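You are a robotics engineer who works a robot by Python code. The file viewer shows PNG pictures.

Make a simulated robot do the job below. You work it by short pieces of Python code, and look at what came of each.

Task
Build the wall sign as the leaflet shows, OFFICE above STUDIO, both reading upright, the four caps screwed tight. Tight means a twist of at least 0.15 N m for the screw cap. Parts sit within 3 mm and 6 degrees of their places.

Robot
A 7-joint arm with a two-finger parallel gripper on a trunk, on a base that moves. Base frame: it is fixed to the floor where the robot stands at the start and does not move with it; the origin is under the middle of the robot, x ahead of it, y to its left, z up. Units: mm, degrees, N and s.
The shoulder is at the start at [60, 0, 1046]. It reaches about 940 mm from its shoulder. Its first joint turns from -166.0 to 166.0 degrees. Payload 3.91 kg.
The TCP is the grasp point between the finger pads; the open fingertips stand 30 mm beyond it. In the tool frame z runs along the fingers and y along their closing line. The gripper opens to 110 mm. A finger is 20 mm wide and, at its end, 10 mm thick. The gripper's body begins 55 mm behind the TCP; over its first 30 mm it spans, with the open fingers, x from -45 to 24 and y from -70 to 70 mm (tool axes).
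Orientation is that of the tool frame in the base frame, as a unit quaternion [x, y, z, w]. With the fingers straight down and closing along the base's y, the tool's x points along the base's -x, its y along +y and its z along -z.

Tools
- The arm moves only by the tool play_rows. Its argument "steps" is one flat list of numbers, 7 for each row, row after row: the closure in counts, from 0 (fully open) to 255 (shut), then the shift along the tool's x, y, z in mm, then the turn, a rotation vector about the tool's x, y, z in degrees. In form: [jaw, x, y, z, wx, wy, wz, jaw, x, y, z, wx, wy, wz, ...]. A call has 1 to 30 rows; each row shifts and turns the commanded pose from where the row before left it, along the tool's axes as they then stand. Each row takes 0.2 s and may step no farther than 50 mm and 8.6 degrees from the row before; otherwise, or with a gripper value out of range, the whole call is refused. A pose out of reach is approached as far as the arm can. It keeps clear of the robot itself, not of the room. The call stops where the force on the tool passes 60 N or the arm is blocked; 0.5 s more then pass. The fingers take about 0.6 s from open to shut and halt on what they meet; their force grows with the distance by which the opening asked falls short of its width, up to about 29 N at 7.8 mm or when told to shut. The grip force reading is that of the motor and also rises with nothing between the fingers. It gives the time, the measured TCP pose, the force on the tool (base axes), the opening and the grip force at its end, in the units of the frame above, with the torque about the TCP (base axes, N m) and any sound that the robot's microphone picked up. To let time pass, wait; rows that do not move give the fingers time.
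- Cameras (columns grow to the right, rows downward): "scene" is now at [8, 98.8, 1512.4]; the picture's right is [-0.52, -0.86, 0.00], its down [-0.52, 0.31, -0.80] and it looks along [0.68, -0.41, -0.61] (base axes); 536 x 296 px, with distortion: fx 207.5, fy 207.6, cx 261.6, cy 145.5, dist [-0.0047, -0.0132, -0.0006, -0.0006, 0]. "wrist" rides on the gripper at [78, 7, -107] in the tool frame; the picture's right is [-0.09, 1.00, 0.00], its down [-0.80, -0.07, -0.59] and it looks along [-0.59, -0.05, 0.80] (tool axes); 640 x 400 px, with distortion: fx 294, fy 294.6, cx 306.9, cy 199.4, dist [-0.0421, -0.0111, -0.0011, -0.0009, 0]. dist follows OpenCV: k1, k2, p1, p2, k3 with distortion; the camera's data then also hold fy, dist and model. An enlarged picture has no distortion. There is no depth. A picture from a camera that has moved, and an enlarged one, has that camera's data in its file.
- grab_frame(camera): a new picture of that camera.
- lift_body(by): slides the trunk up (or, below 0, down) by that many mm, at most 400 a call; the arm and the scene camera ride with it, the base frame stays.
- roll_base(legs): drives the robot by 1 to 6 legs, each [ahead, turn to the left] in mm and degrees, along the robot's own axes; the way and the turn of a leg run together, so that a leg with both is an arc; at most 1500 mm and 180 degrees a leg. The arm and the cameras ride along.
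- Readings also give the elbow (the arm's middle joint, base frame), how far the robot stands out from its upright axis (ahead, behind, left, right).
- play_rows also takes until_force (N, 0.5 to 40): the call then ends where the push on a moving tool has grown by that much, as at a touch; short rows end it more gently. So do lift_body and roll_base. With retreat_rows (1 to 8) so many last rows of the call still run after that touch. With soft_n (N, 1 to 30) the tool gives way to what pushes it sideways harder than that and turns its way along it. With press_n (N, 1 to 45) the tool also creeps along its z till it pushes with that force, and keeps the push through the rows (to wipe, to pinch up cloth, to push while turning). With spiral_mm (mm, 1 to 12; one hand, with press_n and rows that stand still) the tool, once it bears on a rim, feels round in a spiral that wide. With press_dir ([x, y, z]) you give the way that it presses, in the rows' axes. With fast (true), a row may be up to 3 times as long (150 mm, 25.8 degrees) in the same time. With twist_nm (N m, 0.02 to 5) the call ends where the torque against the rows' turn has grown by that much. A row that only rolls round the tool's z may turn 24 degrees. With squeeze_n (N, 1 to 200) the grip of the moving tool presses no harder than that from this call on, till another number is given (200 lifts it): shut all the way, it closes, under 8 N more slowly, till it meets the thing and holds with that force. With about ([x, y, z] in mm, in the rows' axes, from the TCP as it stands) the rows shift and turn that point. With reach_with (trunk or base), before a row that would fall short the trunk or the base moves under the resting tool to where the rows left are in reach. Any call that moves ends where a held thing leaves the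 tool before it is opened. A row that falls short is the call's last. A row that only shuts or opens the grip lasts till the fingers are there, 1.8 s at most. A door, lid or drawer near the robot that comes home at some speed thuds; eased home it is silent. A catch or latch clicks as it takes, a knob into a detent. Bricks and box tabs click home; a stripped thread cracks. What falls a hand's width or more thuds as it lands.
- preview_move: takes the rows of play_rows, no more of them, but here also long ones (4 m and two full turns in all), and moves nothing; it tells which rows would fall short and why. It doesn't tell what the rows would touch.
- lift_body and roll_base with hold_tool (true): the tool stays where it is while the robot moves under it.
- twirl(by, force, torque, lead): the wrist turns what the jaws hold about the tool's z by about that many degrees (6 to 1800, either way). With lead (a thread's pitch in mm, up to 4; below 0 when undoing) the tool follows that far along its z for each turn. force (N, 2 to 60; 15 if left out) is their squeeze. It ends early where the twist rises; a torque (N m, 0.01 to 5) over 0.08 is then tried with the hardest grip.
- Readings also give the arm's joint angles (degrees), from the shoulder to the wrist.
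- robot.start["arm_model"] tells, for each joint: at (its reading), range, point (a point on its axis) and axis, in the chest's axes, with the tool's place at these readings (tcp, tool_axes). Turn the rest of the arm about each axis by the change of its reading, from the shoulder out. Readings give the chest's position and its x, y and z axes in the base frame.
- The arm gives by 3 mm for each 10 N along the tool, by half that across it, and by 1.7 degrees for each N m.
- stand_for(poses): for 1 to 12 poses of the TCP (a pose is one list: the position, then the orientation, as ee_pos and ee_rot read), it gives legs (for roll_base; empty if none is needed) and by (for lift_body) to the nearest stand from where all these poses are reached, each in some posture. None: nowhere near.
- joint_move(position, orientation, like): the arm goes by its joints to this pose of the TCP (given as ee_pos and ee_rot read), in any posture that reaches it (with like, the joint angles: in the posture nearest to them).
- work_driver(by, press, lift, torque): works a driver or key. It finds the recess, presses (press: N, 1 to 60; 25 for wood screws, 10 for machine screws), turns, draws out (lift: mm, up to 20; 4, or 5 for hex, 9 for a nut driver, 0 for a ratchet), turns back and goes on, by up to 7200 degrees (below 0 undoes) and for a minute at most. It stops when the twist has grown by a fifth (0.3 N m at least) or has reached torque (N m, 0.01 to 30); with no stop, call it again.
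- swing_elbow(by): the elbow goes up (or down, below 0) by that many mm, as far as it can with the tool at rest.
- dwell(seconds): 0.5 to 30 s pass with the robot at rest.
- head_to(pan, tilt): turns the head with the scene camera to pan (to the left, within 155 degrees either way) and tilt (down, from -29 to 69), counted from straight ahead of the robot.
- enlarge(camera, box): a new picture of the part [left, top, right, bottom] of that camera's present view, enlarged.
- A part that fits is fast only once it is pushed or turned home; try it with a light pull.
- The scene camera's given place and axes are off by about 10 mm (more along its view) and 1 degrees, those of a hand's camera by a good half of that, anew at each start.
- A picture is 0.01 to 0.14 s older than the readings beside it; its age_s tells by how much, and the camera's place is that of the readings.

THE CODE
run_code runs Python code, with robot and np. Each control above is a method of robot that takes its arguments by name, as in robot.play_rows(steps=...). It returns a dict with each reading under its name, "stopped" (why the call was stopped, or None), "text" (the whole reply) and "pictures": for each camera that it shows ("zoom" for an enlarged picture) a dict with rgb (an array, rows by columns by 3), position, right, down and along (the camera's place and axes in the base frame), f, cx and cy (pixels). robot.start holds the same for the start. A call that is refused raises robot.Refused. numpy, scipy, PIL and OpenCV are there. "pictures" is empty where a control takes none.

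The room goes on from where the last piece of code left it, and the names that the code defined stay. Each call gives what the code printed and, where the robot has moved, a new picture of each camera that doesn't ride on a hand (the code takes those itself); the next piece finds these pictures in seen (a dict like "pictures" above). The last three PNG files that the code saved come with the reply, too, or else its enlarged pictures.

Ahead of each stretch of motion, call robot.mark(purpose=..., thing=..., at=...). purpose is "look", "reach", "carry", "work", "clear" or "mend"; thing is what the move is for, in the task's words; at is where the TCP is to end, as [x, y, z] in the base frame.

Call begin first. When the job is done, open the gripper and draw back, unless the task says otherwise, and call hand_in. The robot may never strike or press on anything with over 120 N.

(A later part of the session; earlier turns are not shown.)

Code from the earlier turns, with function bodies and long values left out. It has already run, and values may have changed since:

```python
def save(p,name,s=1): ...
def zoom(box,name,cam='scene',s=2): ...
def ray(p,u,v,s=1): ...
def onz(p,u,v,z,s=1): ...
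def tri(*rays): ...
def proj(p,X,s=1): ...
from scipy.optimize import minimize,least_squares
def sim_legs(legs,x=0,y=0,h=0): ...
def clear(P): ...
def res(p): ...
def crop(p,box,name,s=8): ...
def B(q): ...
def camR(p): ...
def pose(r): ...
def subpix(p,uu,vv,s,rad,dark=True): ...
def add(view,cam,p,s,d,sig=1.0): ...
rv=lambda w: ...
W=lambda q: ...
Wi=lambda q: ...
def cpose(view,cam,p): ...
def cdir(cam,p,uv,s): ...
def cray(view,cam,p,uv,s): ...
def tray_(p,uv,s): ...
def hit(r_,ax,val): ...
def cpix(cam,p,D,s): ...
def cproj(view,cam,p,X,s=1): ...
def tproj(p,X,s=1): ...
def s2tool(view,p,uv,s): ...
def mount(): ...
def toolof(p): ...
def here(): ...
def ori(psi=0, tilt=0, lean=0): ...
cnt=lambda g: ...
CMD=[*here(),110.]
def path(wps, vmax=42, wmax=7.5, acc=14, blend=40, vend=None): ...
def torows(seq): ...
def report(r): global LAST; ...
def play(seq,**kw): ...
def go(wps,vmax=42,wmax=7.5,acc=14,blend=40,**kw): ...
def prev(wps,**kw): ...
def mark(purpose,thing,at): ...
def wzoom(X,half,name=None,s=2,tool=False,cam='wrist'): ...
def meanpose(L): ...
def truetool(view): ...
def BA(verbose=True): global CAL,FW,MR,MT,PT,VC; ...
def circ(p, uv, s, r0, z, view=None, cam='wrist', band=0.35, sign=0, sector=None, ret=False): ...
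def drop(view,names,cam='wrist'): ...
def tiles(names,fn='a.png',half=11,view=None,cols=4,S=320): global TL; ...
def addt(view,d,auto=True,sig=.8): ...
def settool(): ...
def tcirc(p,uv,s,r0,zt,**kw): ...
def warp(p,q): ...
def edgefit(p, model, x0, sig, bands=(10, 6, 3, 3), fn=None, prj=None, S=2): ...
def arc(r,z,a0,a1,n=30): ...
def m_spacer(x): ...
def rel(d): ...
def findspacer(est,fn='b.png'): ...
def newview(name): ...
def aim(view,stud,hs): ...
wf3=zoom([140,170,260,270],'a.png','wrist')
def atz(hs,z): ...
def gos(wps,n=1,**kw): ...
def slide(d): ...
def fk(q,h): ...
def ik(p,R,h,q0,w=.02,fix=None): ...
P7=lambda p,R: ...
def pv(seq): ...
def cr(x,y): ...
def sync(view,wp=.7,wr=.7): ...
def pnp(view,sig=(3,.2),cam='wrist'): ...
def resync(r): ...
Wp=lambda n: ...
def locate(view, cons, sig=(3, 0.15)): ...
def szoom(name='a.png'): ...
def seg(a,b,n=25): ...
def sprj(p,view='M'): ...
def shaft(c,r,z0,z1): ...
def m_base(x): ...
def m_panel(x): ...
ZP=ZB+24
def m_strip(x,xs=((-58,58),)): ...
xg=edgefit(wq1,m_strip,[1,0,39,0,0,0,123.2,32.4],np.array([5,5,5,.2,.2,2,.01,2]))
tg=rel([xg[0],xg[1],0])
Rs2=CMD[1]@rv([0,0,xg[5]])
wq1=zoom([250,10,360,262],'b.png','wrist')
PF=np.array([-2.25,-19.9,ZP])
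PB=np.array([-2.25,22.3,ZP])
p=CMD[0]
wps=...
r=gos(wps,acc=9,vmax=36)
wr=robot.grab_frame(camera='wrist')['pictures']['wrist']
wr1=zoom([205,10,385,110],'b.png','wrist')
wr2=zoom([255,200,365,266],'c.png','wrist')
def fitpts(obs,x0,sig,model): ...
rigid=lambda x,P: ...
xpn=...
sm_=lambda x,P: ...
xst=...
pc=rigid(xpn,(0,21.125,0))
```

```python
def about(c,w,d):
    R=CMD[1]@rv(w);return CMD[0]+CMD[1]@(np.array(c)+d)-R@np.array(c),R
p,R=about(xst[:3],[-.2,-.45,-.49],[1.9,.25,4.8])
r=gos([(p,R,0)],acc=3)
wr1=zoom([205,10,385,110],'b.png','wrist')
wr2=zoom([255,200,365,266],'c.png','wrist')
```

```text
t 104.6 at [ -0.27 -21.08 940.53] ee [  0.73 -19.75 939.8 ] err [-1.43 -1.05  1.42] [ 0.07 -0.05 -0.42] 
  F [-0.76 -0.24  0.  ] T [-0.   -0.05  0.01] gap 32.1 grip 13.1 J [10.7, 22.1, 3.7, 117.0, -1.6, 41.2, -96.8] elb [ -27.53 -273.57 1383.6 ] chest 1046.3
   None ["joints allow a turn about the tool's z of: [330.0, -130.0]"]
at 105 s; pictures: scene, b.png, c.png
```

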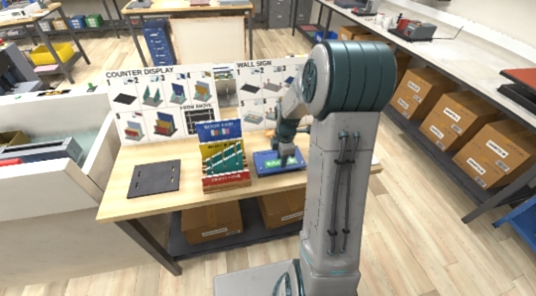

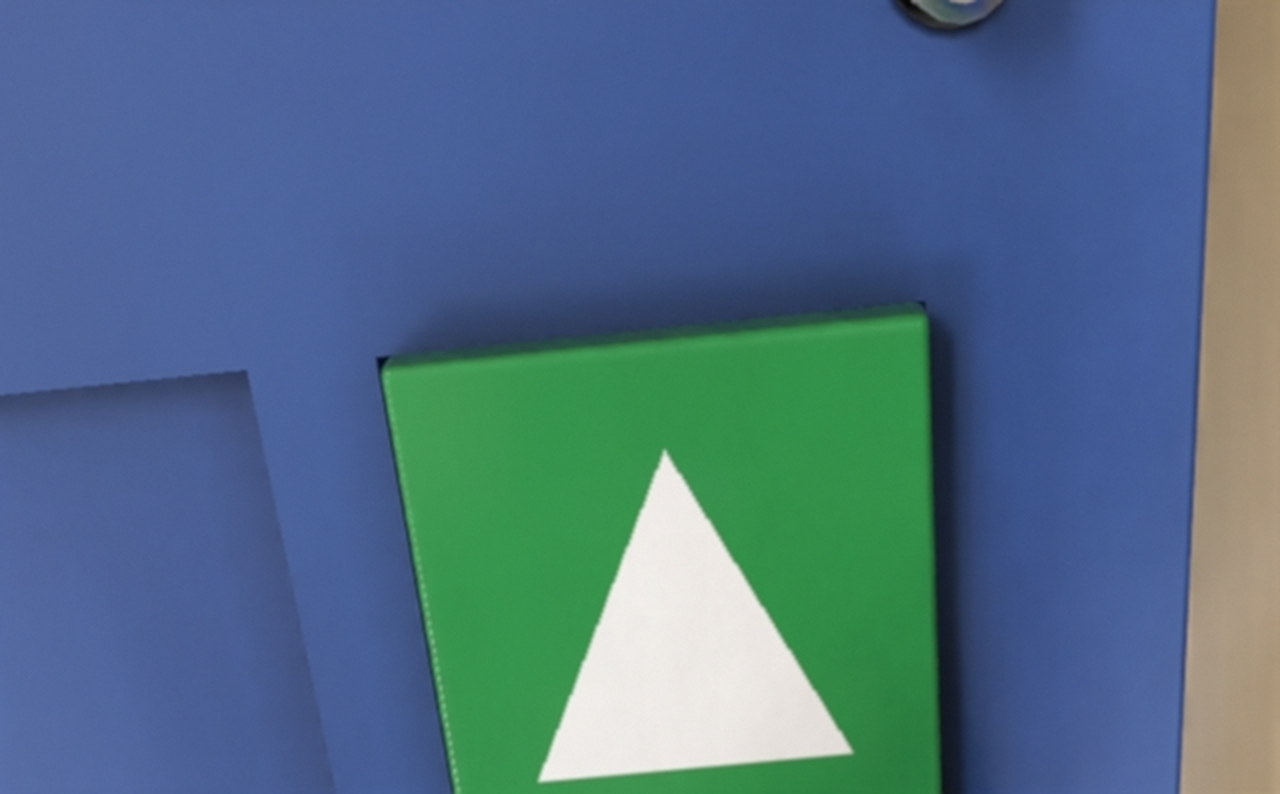

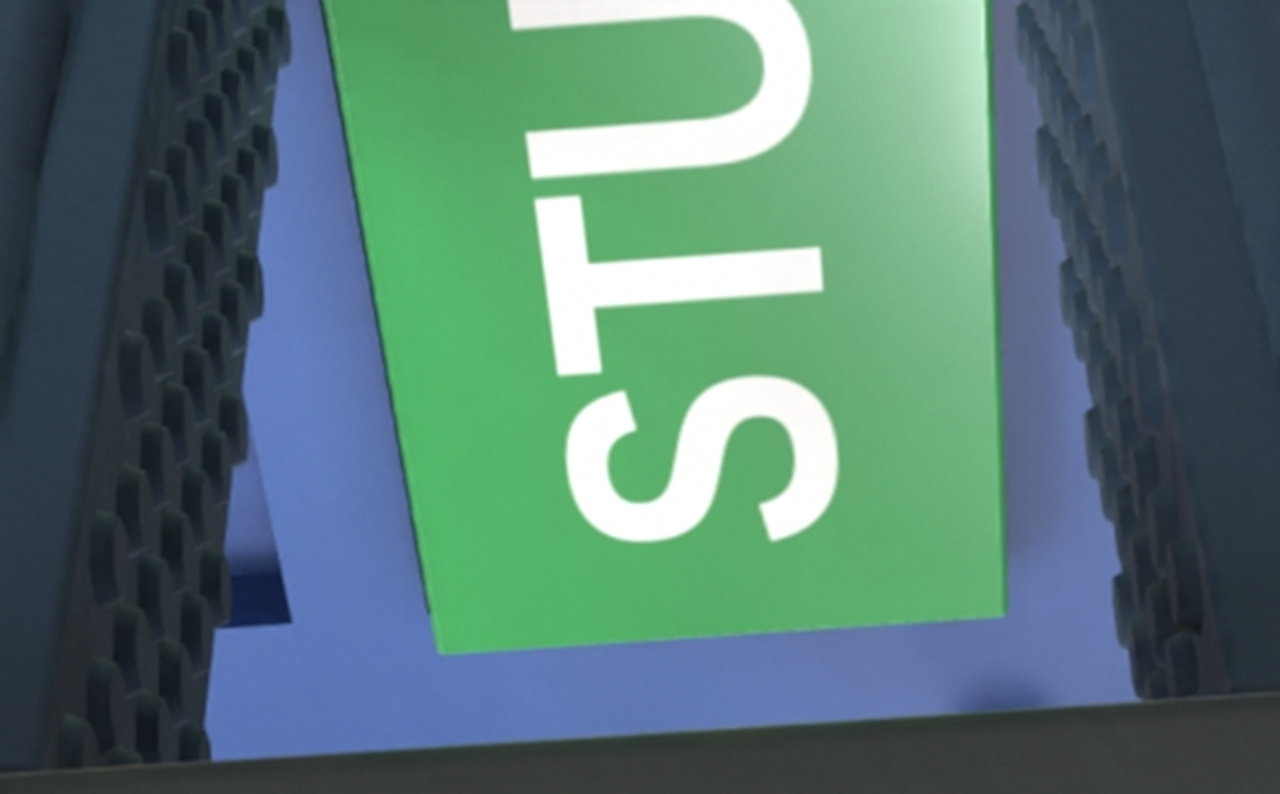

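```python
xpn=fitpts([(wr1,(376,358),(62.75,4.05,0)),(wr1,(925,301),(62.75,38.2,0)),(wr1,(247,370),(62.75,-4.05,0)),(wr2,(427,614),(-62.75,4.05,0)),(wr2,(292,623),(-62.75,-4.05,0))],[0,-21,33,0,0,0],np.array([9,9,9,.3,.3,3]),rigid)
pc=rigid(xpn,(0,21.125,0));d=pc-xst[:3];print('pocket - strip',d,xpn[3:6]-xst[3:6])
p=rel([d[0]*.55,d[1]*.8,0]);R=CMD[1]
r=play([(p+[0,0,-dz],R,0) for dz in(.3,.8,1.4,2.1,2.8,3.5,4.2,4.9)],until_force=3)
wr1=zoom([205,10,385,110],'b.png','wrist')
wr2=zoom([255,200,365,266],'c.png','wrist')
```

```text
fit [ -3.31 -21.44  33.33   0.01   0.23  -0.11] res [-0.2 -0.6 -0.3  0.3  0.4  0.1  0.2  0.  -0.1  0.1]
pocket - strip [-1.45 -0.42  5.92] [-0.19 -0.1  -0.01]
t 105.9 at [ -1.41 -21.02 939.78] ee [ -1.69 -20.72 940.3 ] err [-1.77 -1.31  5.56] [ 0.08 -0.01 -0.4 ] 
  F [ 0.55 -0.77  0.3 ] T [ 0.03 -0.03  0.03] gap 32.1 grip 13.5 J [10.6, 22.1, 3.8, 117.1, -1.7, 41.1, -96.6] elb [ -30.47 -275.22 1384.2 ] chest 1046.3
   stopped in row 4: the force on the tool changed by as much as was asked; the commanded pose now lies on the row's line, as far along as the tool got ["joints allow a turn about the tool's z of: [330.0, -130.0]", "stopped in row 4: the force on the tool changed by as much as was asked; the commanded pose now lies on the row's line, as far along as the tool got"]
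  resynced
at 106 s; pictures: scene, b.png, c.png
```

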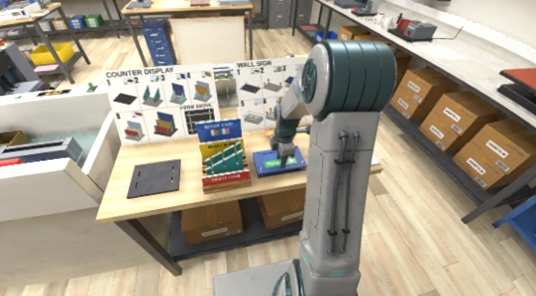

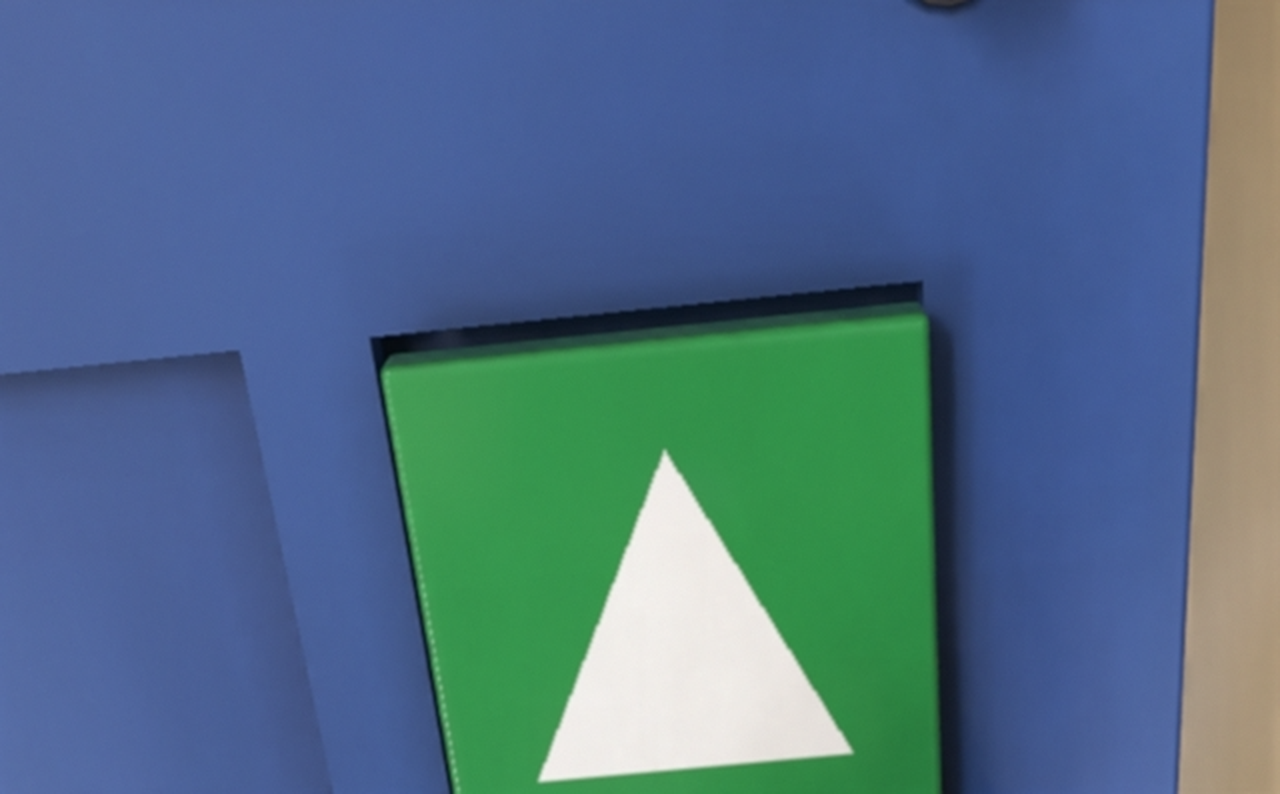

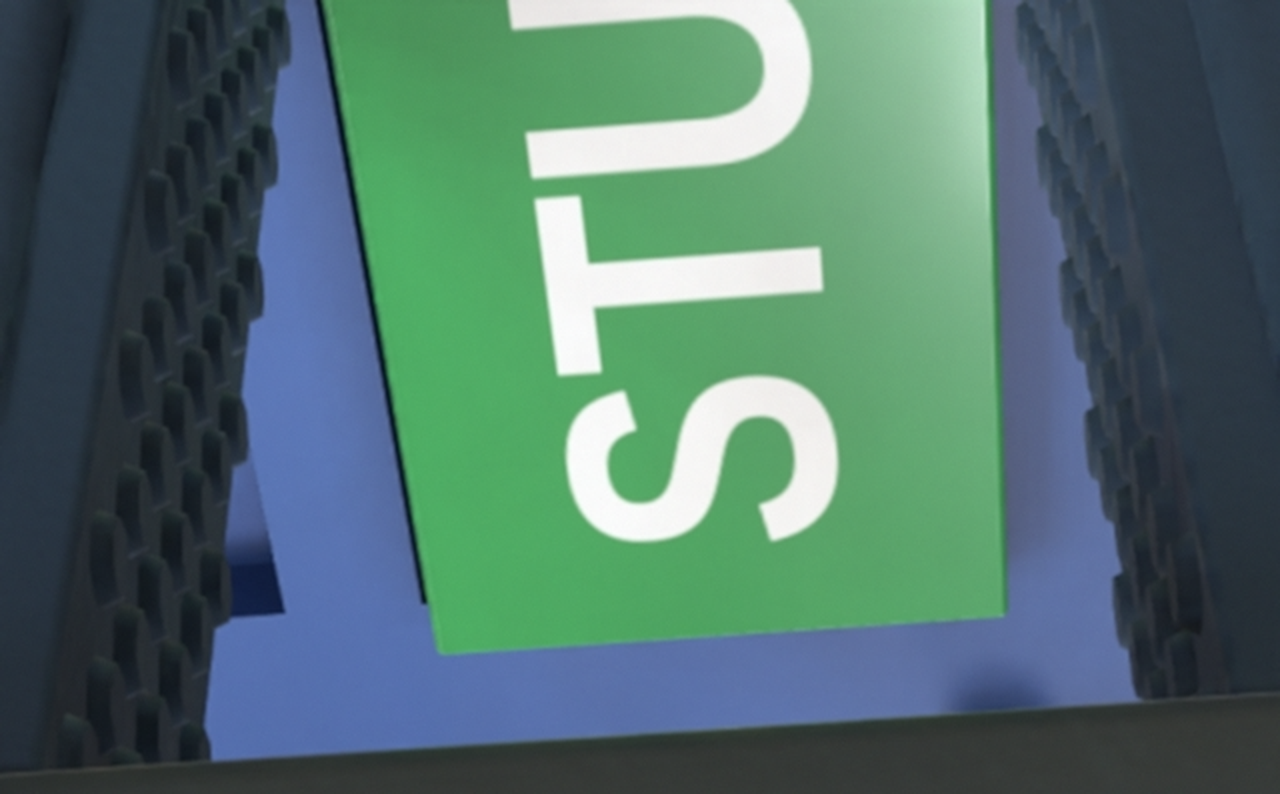

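```python
CMD[0]=np.array([-1.2,-20.6,939.7]);CMD[1]=rv([.07,-.03,-.4])@R
p=rel([0,-.6,0])
r=play([(p,CMD[1],0)]*2)
wr1=zoom([205,10,385,110],'b.png','wrist')
wr2=zoom([255,200,365,266],'c.png','wrist')
```

```text
t 106.4 at [ -1.44 -20.95 939.88] ee [ -1.69 -20.72 940.3 ] err [-0.24 -0.95  0.18] [0.   0.02 0.  ] 
  F [ 0.3  -0.95  0.9 ] T [-0.03 -0.03 -0.01] gap 32.1 grip 13.5 J [10.6, 22.1, 3.8, 117.1, -1.7, 41.2, -96.6] elb [ -30.47 -275.22 1384.2 ] chest 1046.3
   None ["joints allow a turn about the tool's z of: [330.0, -130.0]"]
at 106 s; pictures: scene, b.png, c.png
```

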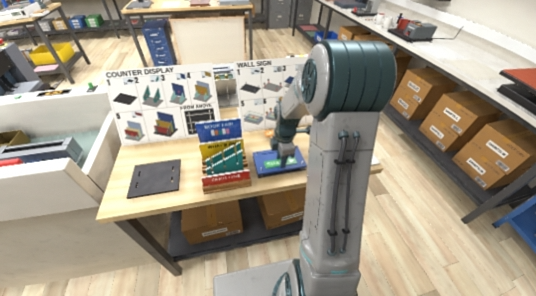

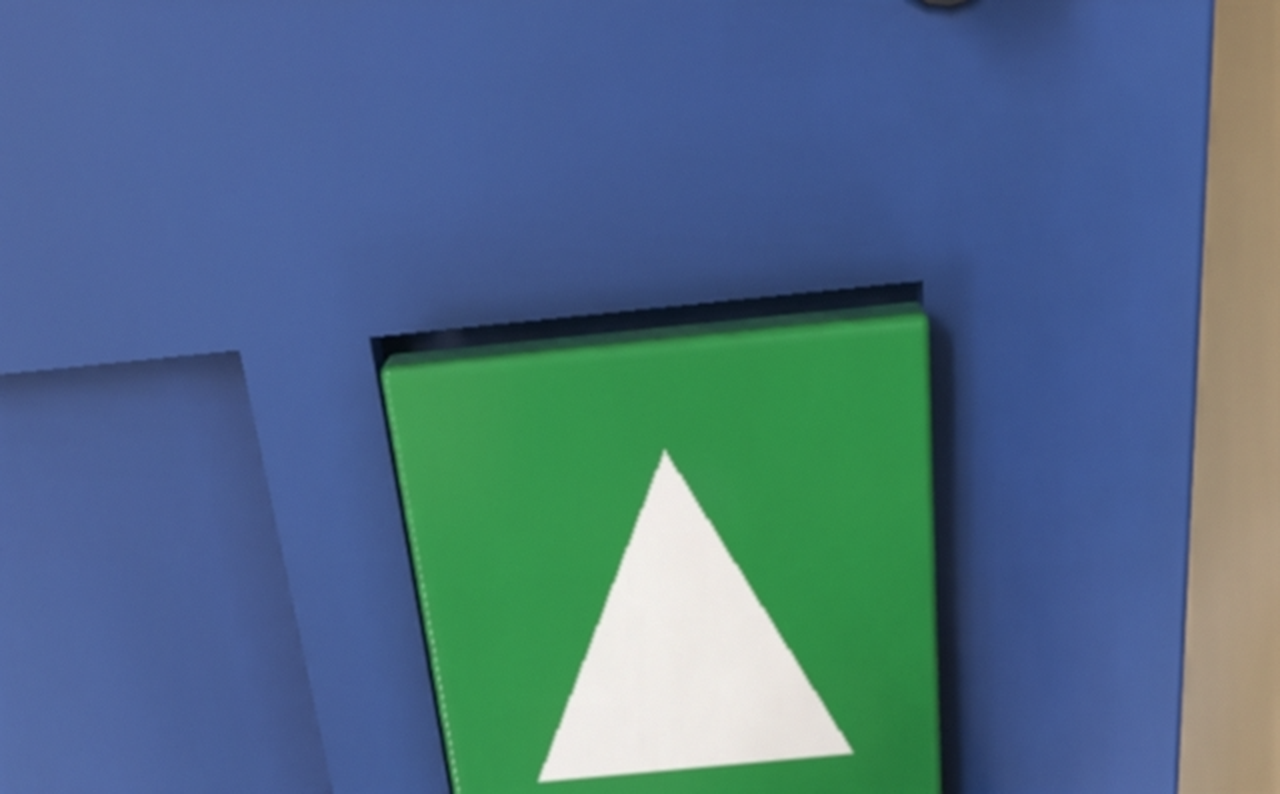

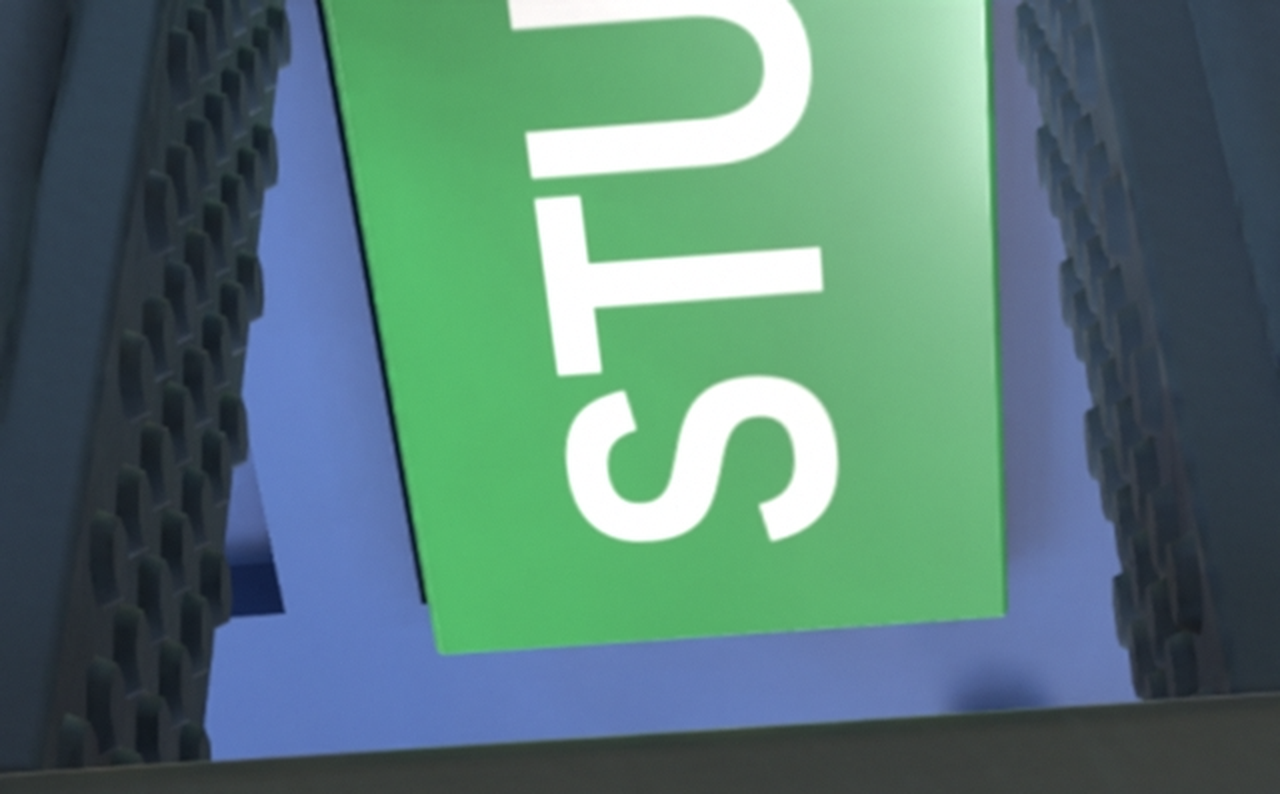

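```python
p=rel([0,-.2,-.8])
r=play([(p,CMD[1],0)]*2)
wr1=zoom([205,10,385,110],'b.png','wrist')
wr2=zoom([255,200,365,266],'c.png','wrist')
```

```text
t 106.9 at [ -0.07 -19.88 940.55] ee [ -0.28 -19.86 940.9 ] err [ 1.12 -0.08  0.05] [-0.12 -0.07 -0.05] 
  F [-0.04 -0.22  0.1 ] T [-0.01  0.02  0.04] gap 32.1 grip 13.0 J [10.6, 22.1, 3.8, 116.8, -1.6, 41.4, -96.6] elb [ -30.47 -275.22 1384.2 ] chest 1046.3
   None ["joints allow a turn about the tool's z of: [330.0, -130.0]"]
at 107 s; pictures: scene, b.png, c.png
```

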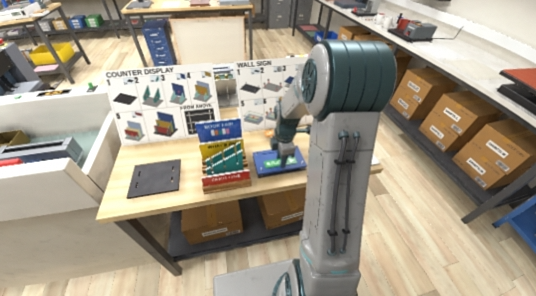

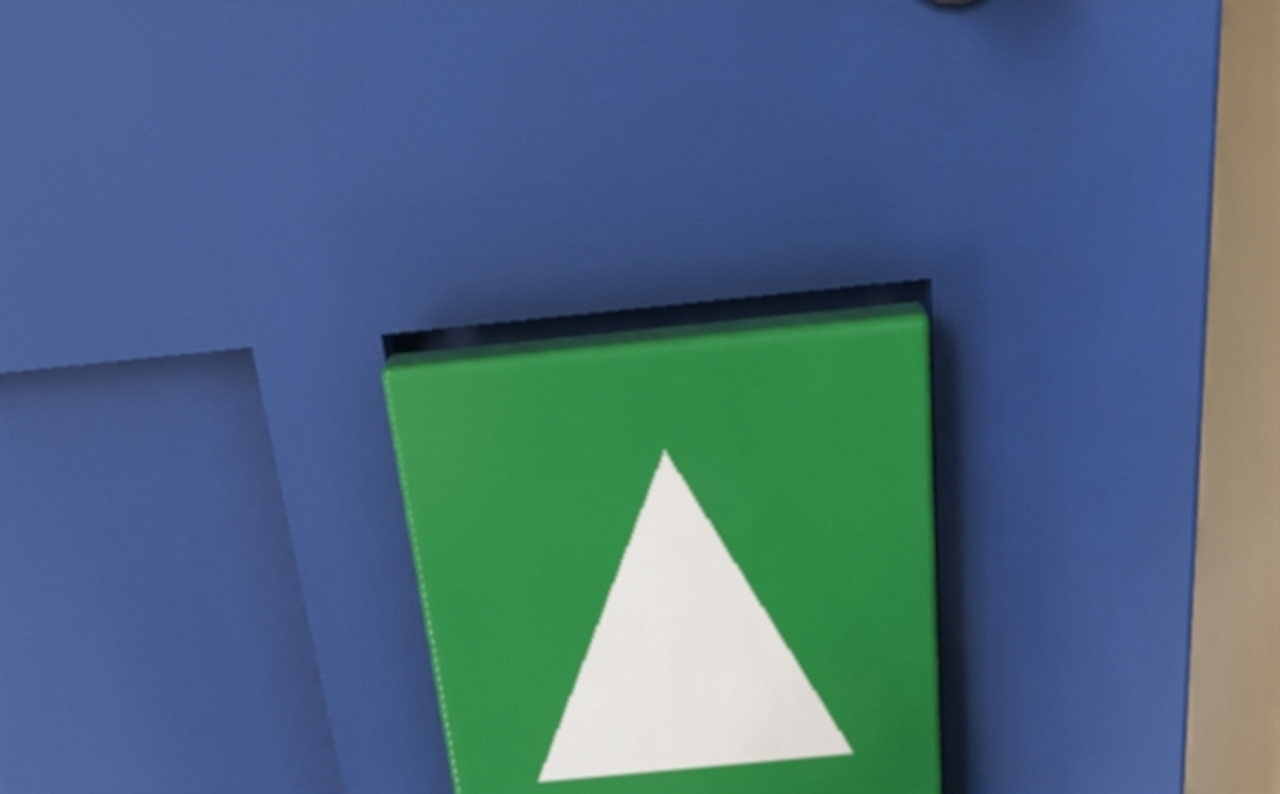

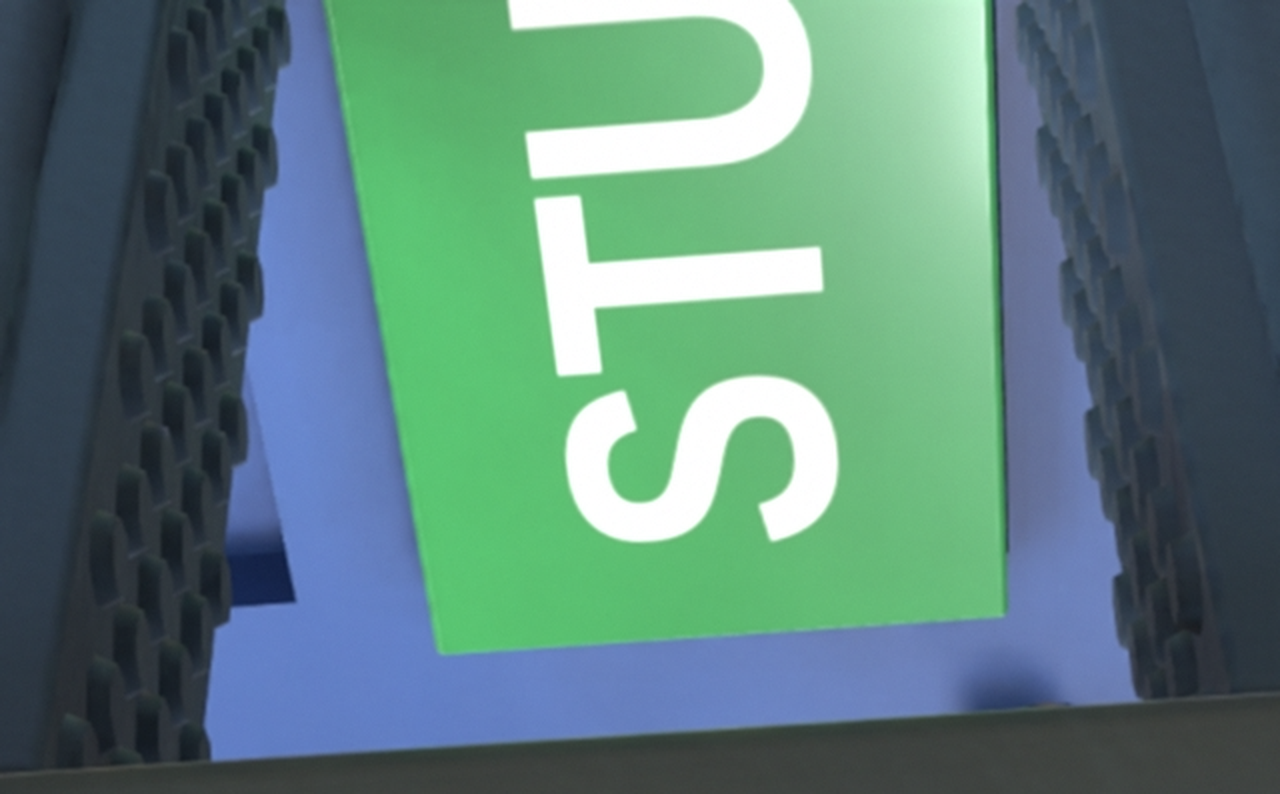

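```python
xpn=fitpts([(wr1,(381,335),(62.75,4.05,0)),(wr1,(931,278),(62.75,38.2,0)),(wr1,(253,347),(62.75,-4.05,0)),(wr2,(1009,552),(-62.75,38.2,0)),(wr2,(297,602),(-62.75,-4.05,0))],[0,-21,33,0,0,0],np.array([9,9,9,.3,.3,3]),rigid)
d=rigid(xpn,(0,21.125,0))-xst[:3];print('pocket - strip',d,xpn[3:6]-xst[3:6])
assert abs(d[0])<.8 and abs(d[1])<.4
mark('clear','STUDIO strip',CMD[0]+[0,0,25])
r=play([(CMD[0],CMD[1],44)])
wr=robot.grab_frame(camera='wrist')['pictures']['wrist'];save(wr,'a.png',1.5)
wr1=zoom([205,10,385,110],'b.png','wrist')
wr2=zoom([255,200,365,266],'c.png','wrist')
```

```text
fit [ -2.18 -21.01  34.01   0.12   0.18  -0.08] res [ 0.2 -0.5 -0.3  0.2  0.   0.2  0.2  0.2 -0.1 -0.1]
pocket - strip [-0.33  0.02  6.64] [-0.07 -0.15  0.02]
t 107.5 at [ -0.1  -19.76 940.44] ee [ -0.38 -19.89 940.8 ] err [ 1.1   0.03 -0.05] [-0.11 -0.07 -0.05] 
  F [ 0.44 -0.07 -0.1 ] T [0.02 0.01 0.02] gap 44.3 grip 0.0 J [10.6, 22.1, 3.8, 116.8, -1.7, 41.4, -96.6] elb [ -30.47 -275.22 1384.2 ] chest 1046.3
   None ['mean force: [-0.16, -0.01, -0.33]', "joints allow a turn about the tool's z of: [330.0, -130.0]"]
at 108 s; pictures: scene, a.png, b.png, c.png
```

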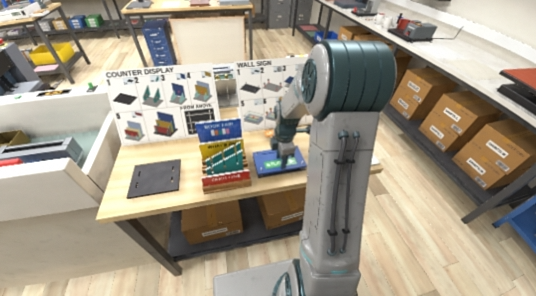

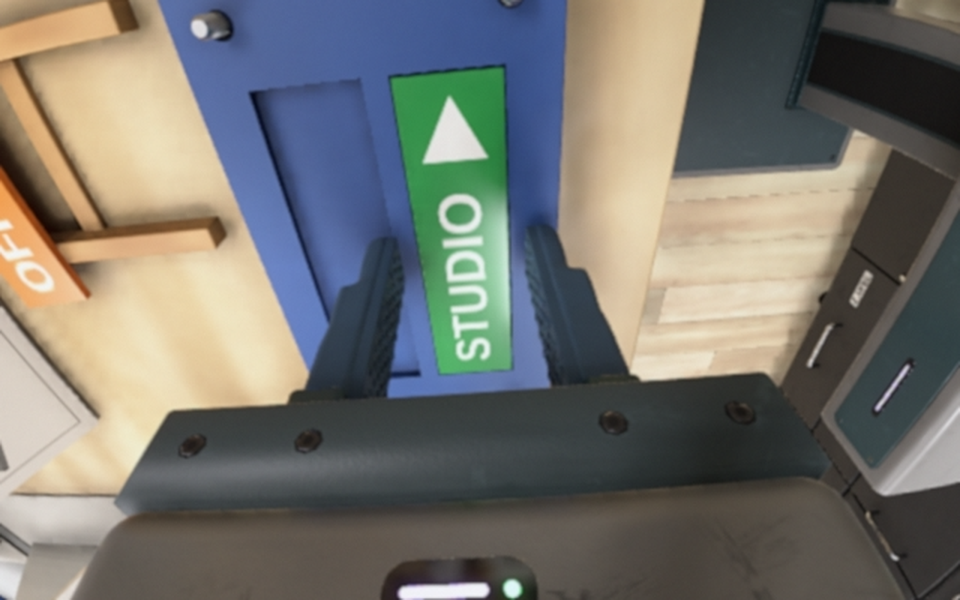

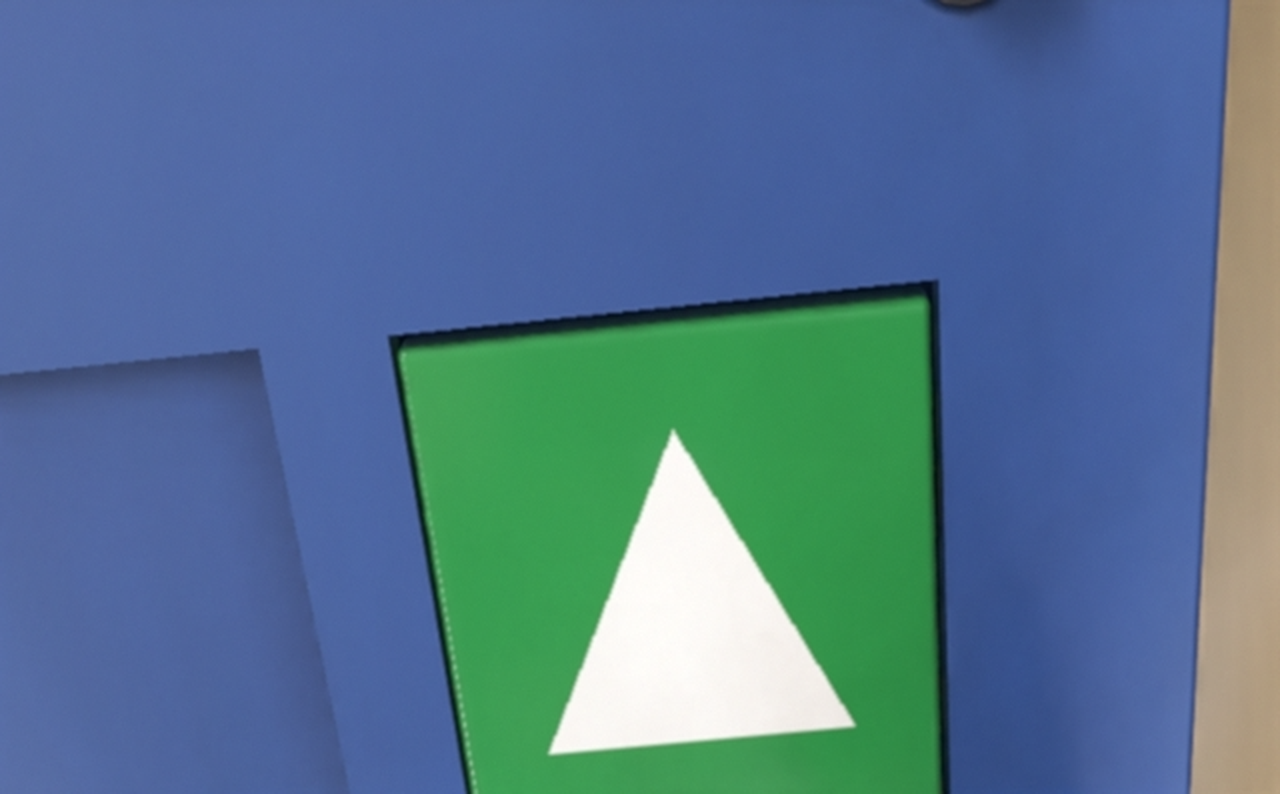

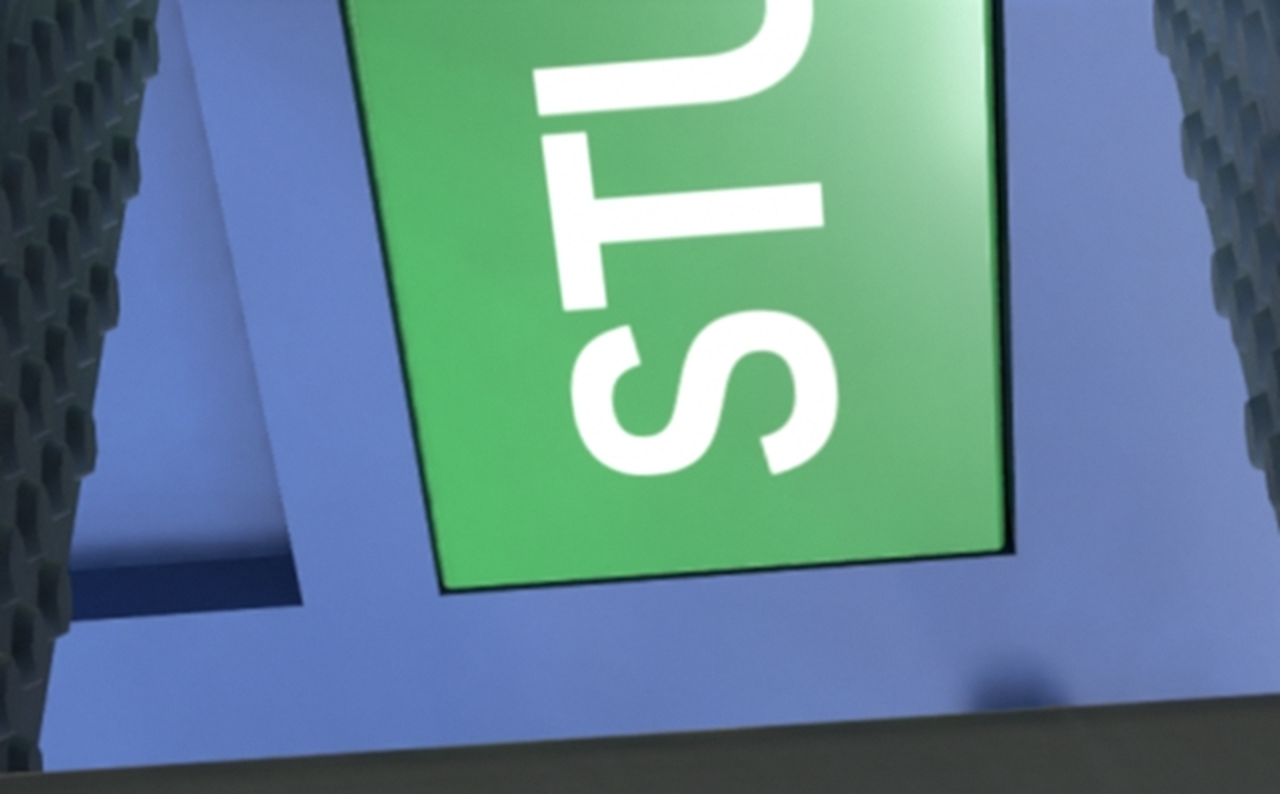

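```python
xpn=fitpts([(wr1,(387,336),(62.75,4.05,0)),(wr1,(938,280),(62.75,38.2,0)),(wr1,(259,349),(62.75,-4.05,0)),(wr2,(1016,554),(-62.75,38.2,0)),(wr2,(303,605),(-62.75,-4.05,0)),(wr2,(439,596),(-62.75,4.05,0))],[0,-21,33,0,0,0],np.array([9,9,9,.3,.3,3]),rigid)
xs2=fitpts([(wr1,(398,352),(1,-1,0)),(wr1,(929,297),(1,1,0)),(wr2,(1004,549),(-1,1,0)),(wr2,(444,589),(-1,-1,0))],[0,0,xpn[2],0,0,0,124,33],np.array([9,9,.01,.5,.5,3,2,2]),sm_)
CMD[0]=PF+[2.2,0,34.]
OC=(Wp('oBL')+Wp('oFR'))/2;e=Wp('oFR')-Wp('oFL');oy=np.degrees(np.arctan2(e[1],e[0]));print(OC,oy)
Ro=ori(90+oy)
mark('reach','OFFICE strip',OC+[0,0,29])
r=gos([(CMD[0]+[0,0,32],CMD[1],44,20),(OC+[0,0,75],Ro,44,28),(OC+[0,0,38],Ro,44)],acc=9,vmax=36)
wq1=zoom([250,10,360,262],'a.png','wrist')
def m_strip(x):
    T=lambda P:P@rv(x[3:6]).T+x[:3];a,b=x[6]/2,x[7]/2
    L=[(seg([a,-b+2,3.6],[a,b-2,3.6]),0),(seg([-a,-b+2,0],[-a,b-2,0]),0),(seg([-58,-b,0],[58,-b,0],50),0),(seg([-58,b,0],[58,b,0],50),0)]
    return [(T(p),s) for p,s in L]
xg=edgefit(wq1,m_strip,[0,0,38,0,0,0,124,33],np.array([5,5,5,.2,.2,2,.01,.3]),bands=(12,8,3,3),fn='a.png')
```

```text
fit [ -2.27 -20.62  33.78   0.21   0.21  -0.07] res [ 0.3 -0.1 -0.4 -0.1 -0.  -0.   0.   0.5  0.2 -0.  -0.1 -0.4]
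  fit [ -2.38   0.42  33.78   0.29   0.18  -0.02 123.93  33.09] res [ 0.  -0.5 -0.2  0.5  0.2  0.1 -0.1 -0.1]
[ 43.33 171.29 891.87] 2.9996311103043185
t 110.2 at [ 41.62 171.66 929.62] ee [ 42.39 171.73 929.  ] err [-1.71  0.37 -0.25] [ 0.11 -0.21  0.02] 
  F [-0.19 -0.06  0.5 ] T [-0.01 -0.01  0.01] gap 44.3 grip 0.0 J [11.2, 48.0, 4.5, 71.5, -4.1, 60.5, -99.8] elb [  -3.35 -149.51 1272.4 ] chest 1046.3
   None ["joints allow a turn about the tool's z of: [310.0, -90.0]"]
  edgefit [ -0.18   1.29  35.78  -0.01  -0.02  -0.33 124.    32.94] mad 0.20
at 110 s; pictures: scene, a.png
```

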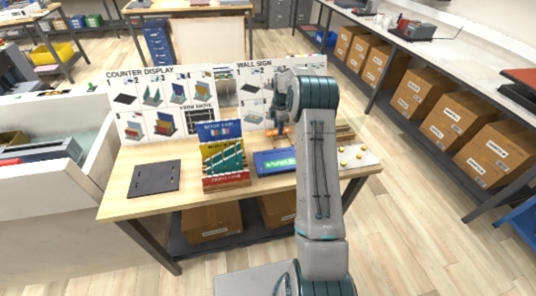

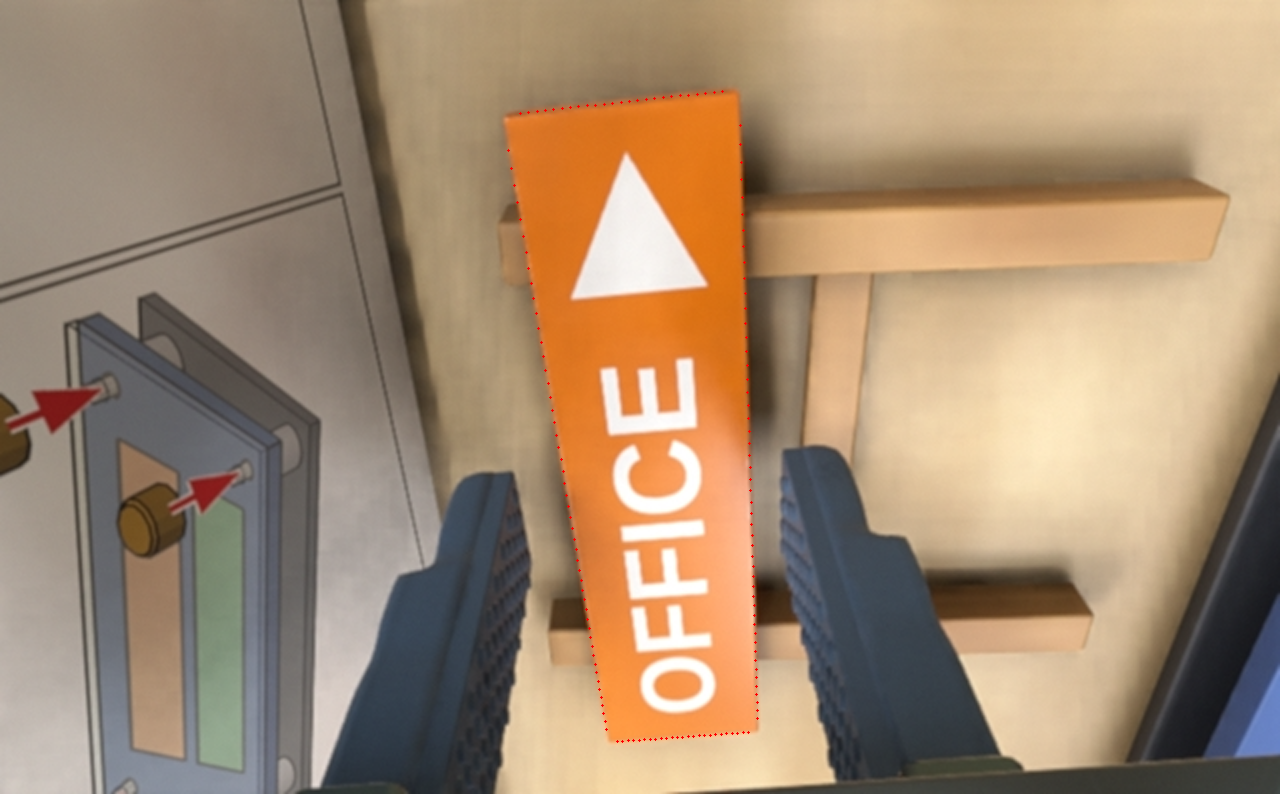

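```python
p,R=about([0,0,30],[0,0,xg[5]],[0,xg[1]*.8,7.1])
r=gos([(p,R,44)],acc=4)
wq1=zoom([250,10,360,262],'a.png','wrist')
xg=edgefit(wq1,m_strip,[0,0,29,0,0,0,124,33],np.array([5,5,5,.2,.2,2,.01,.3]),bands=(8,5,3,3))
assert 27.5<xg[2]<29.6
r=play([(p,R,0)],squeeze_n=15)
assert 28<r['finger_gap']<35
mark('carry','OFFICE strip',PB+[0,0,32])
Rb=rv([0,0,-.1])@ori(90)
tg=PB+[.9-xg[0],.3,38.5]
r=gos([(p+[0,0,48],R,0,25),(tg+[0,0,26],Rb,0,18),(tg,Rb,0)],n=2,acc=7,vmax=32)
wr=robot.grab_frame(camera='wrist')['pictures']['wrist'];save(wr,'a.png',2)
wr1=zoom([235,10,415,110],'b.png','wrist')
wr2=zoom([260,200,370,266],'c.png','wrist')
```

```text
t 111.2 at [ 42.82 170.41 922.32] ee [ 42.25 171.16 924.  ] err [-0.57  0.15 -0.45] [ 0.06 -0.21  0.12] 
  F [ 0.33 -0.73 -0.1 ] T [ 0.02 -0.02  0.04] gap 44.3 grip 0.0 J [11.3, 48.3, 4.6, 72.2, -4.3, 59.6, -100.3] elb [   3.4  -148.67 1270.2 ] chest 1046.3
   None ["joints allow a turn about the tool's z of: [310.0, -90.0]"]
  edgefit [ -0.31   0.02  29.89  -0.    -0.02   0.16 124.    32.95] mad 0.20
Traceback (most recent call last):
  File "code73", line 6, in <module>
    assert 27.5<xg[2]<29.6
           ^^^^^^^^^^^^^^^
AssertionError
at 111 s; pictures: scene, a.png
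```

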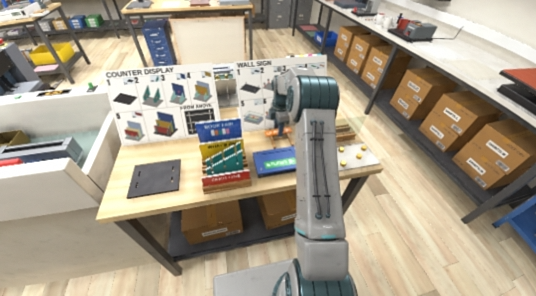

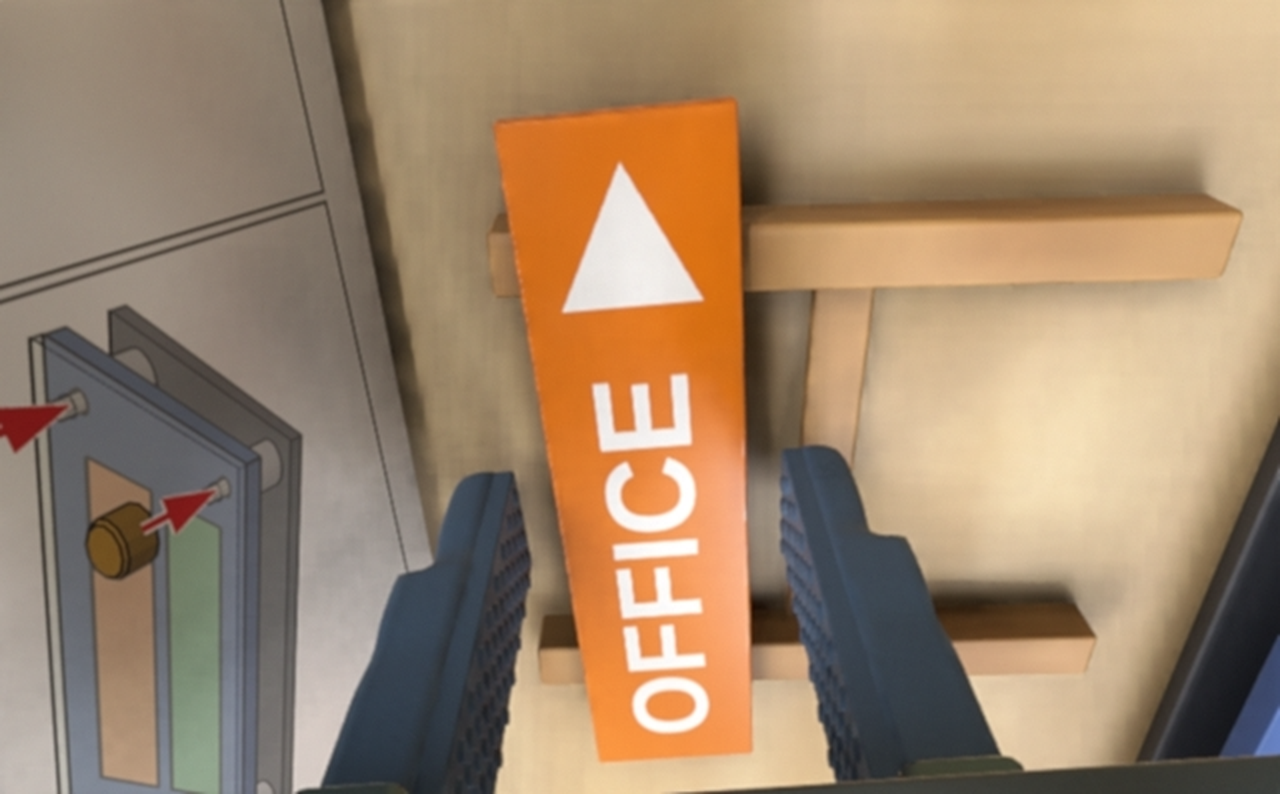

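```python
p=rel([0,0,1.1])
play([(p,R,38)])
r=play([(p,R,0)],squeeze_n=15)
wq1=zoom([250,10,360,262],'a.png','wrist')
xg=edgefit(wq1,m_strip,[0,0,29,0,0,0,124,33],np.array([5,5,5,.2,.2,2,.01,.3]),bands=(8,5,3,3))
assert 28<r['finger_gap']<35 and xg[2]<29.7
mark('carry','OFFICE strip',PB+[0,0,32])
Rb=rv([0,0,-.1])@ori(90)
tg=PB+[.6-xg[0],.3,38.5]
r=gos([(p+[0,0,48],R,0,25),(tg+[0,0,26],Rb,0,18),(tg,Rb,0)],n=2,acc=7,vmax=32)
wr=robot.grab_frame(camera='wrist')['pictures']['wrist'];save(wr,'a.png',2)
wr1=zoom([235,10,415,110],'b.png','wrist')
wr2=zoom([260,200,370,266],'c.png','wrist')
```

```text
t 111.9 at [ 41.46 169.32 922.2 ] ee [ 41.52 170.83 921.5 ] err [-1.93 -0.94  0.53] [ 0.15 -0.22  0.1 ] 
  F [ 0.14 -0.79 -0.1 ] T [ 0.01 -0.02 -0.03] gap 39.1 grip 0.1 J [11.3, 48.2, 4.6, 72.5, -4.3, 59.3, -100.2] elb [   3.4  -148.67 1270.2 ] chest 1046.3
   None ["joints allow a turn about the tool's z of: [310.0, -100.0]"]
t 112.9 at [ 41.27 169.54 921.94] ee [ 41.33 171.09 921.3 ] err [-2.12 -0.73  0.27] [ 0.15 -0.27  0.11] 
  F [-0.7  -0.11  0.1 ] T [-0.   -0.02 -0.02] gap 32.2 grip 13.9 J [11.3, 48.2, 4.6, 72.5, -4.3, 59.3, -100.2] elb [   0.77 -147.28 1269.8 ] chest 1046.3
   None ['mean force: [-0.07, 0.0, 0.24]', "joints allow a turn about the tool's z of: [310.0, -100.0]"]
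  edgefit [ -0.17  -0.09  28.11   0.01  -0.09  -0.05 124.    32.92] mad 0.20
t 115.9 at [ -2.75  21.85 945.7 ] ee [ -2.8   22.61 945.7 ] err [-1.27 -0.75  0.27] [-0.24 -0.2   0.26] 
  F [ 0.02 -0.41  0.1 ] T [ 0.02 -0.    0.  ] gap 32.2 grip 13.9 J [9.3, 26.4, 3.8, 108.4, -2.8, 45.5, -94.9] elb [ -30.45 -250.7  1368.5 ] chest 1046.0
   None ['mean force: [0.02, 0.27, -0.13]', "joints allow a turn about the tool's z of: [320.0, -130.0]"]
at 116 s; pictures: scene, a.png, b.png, c.png
```

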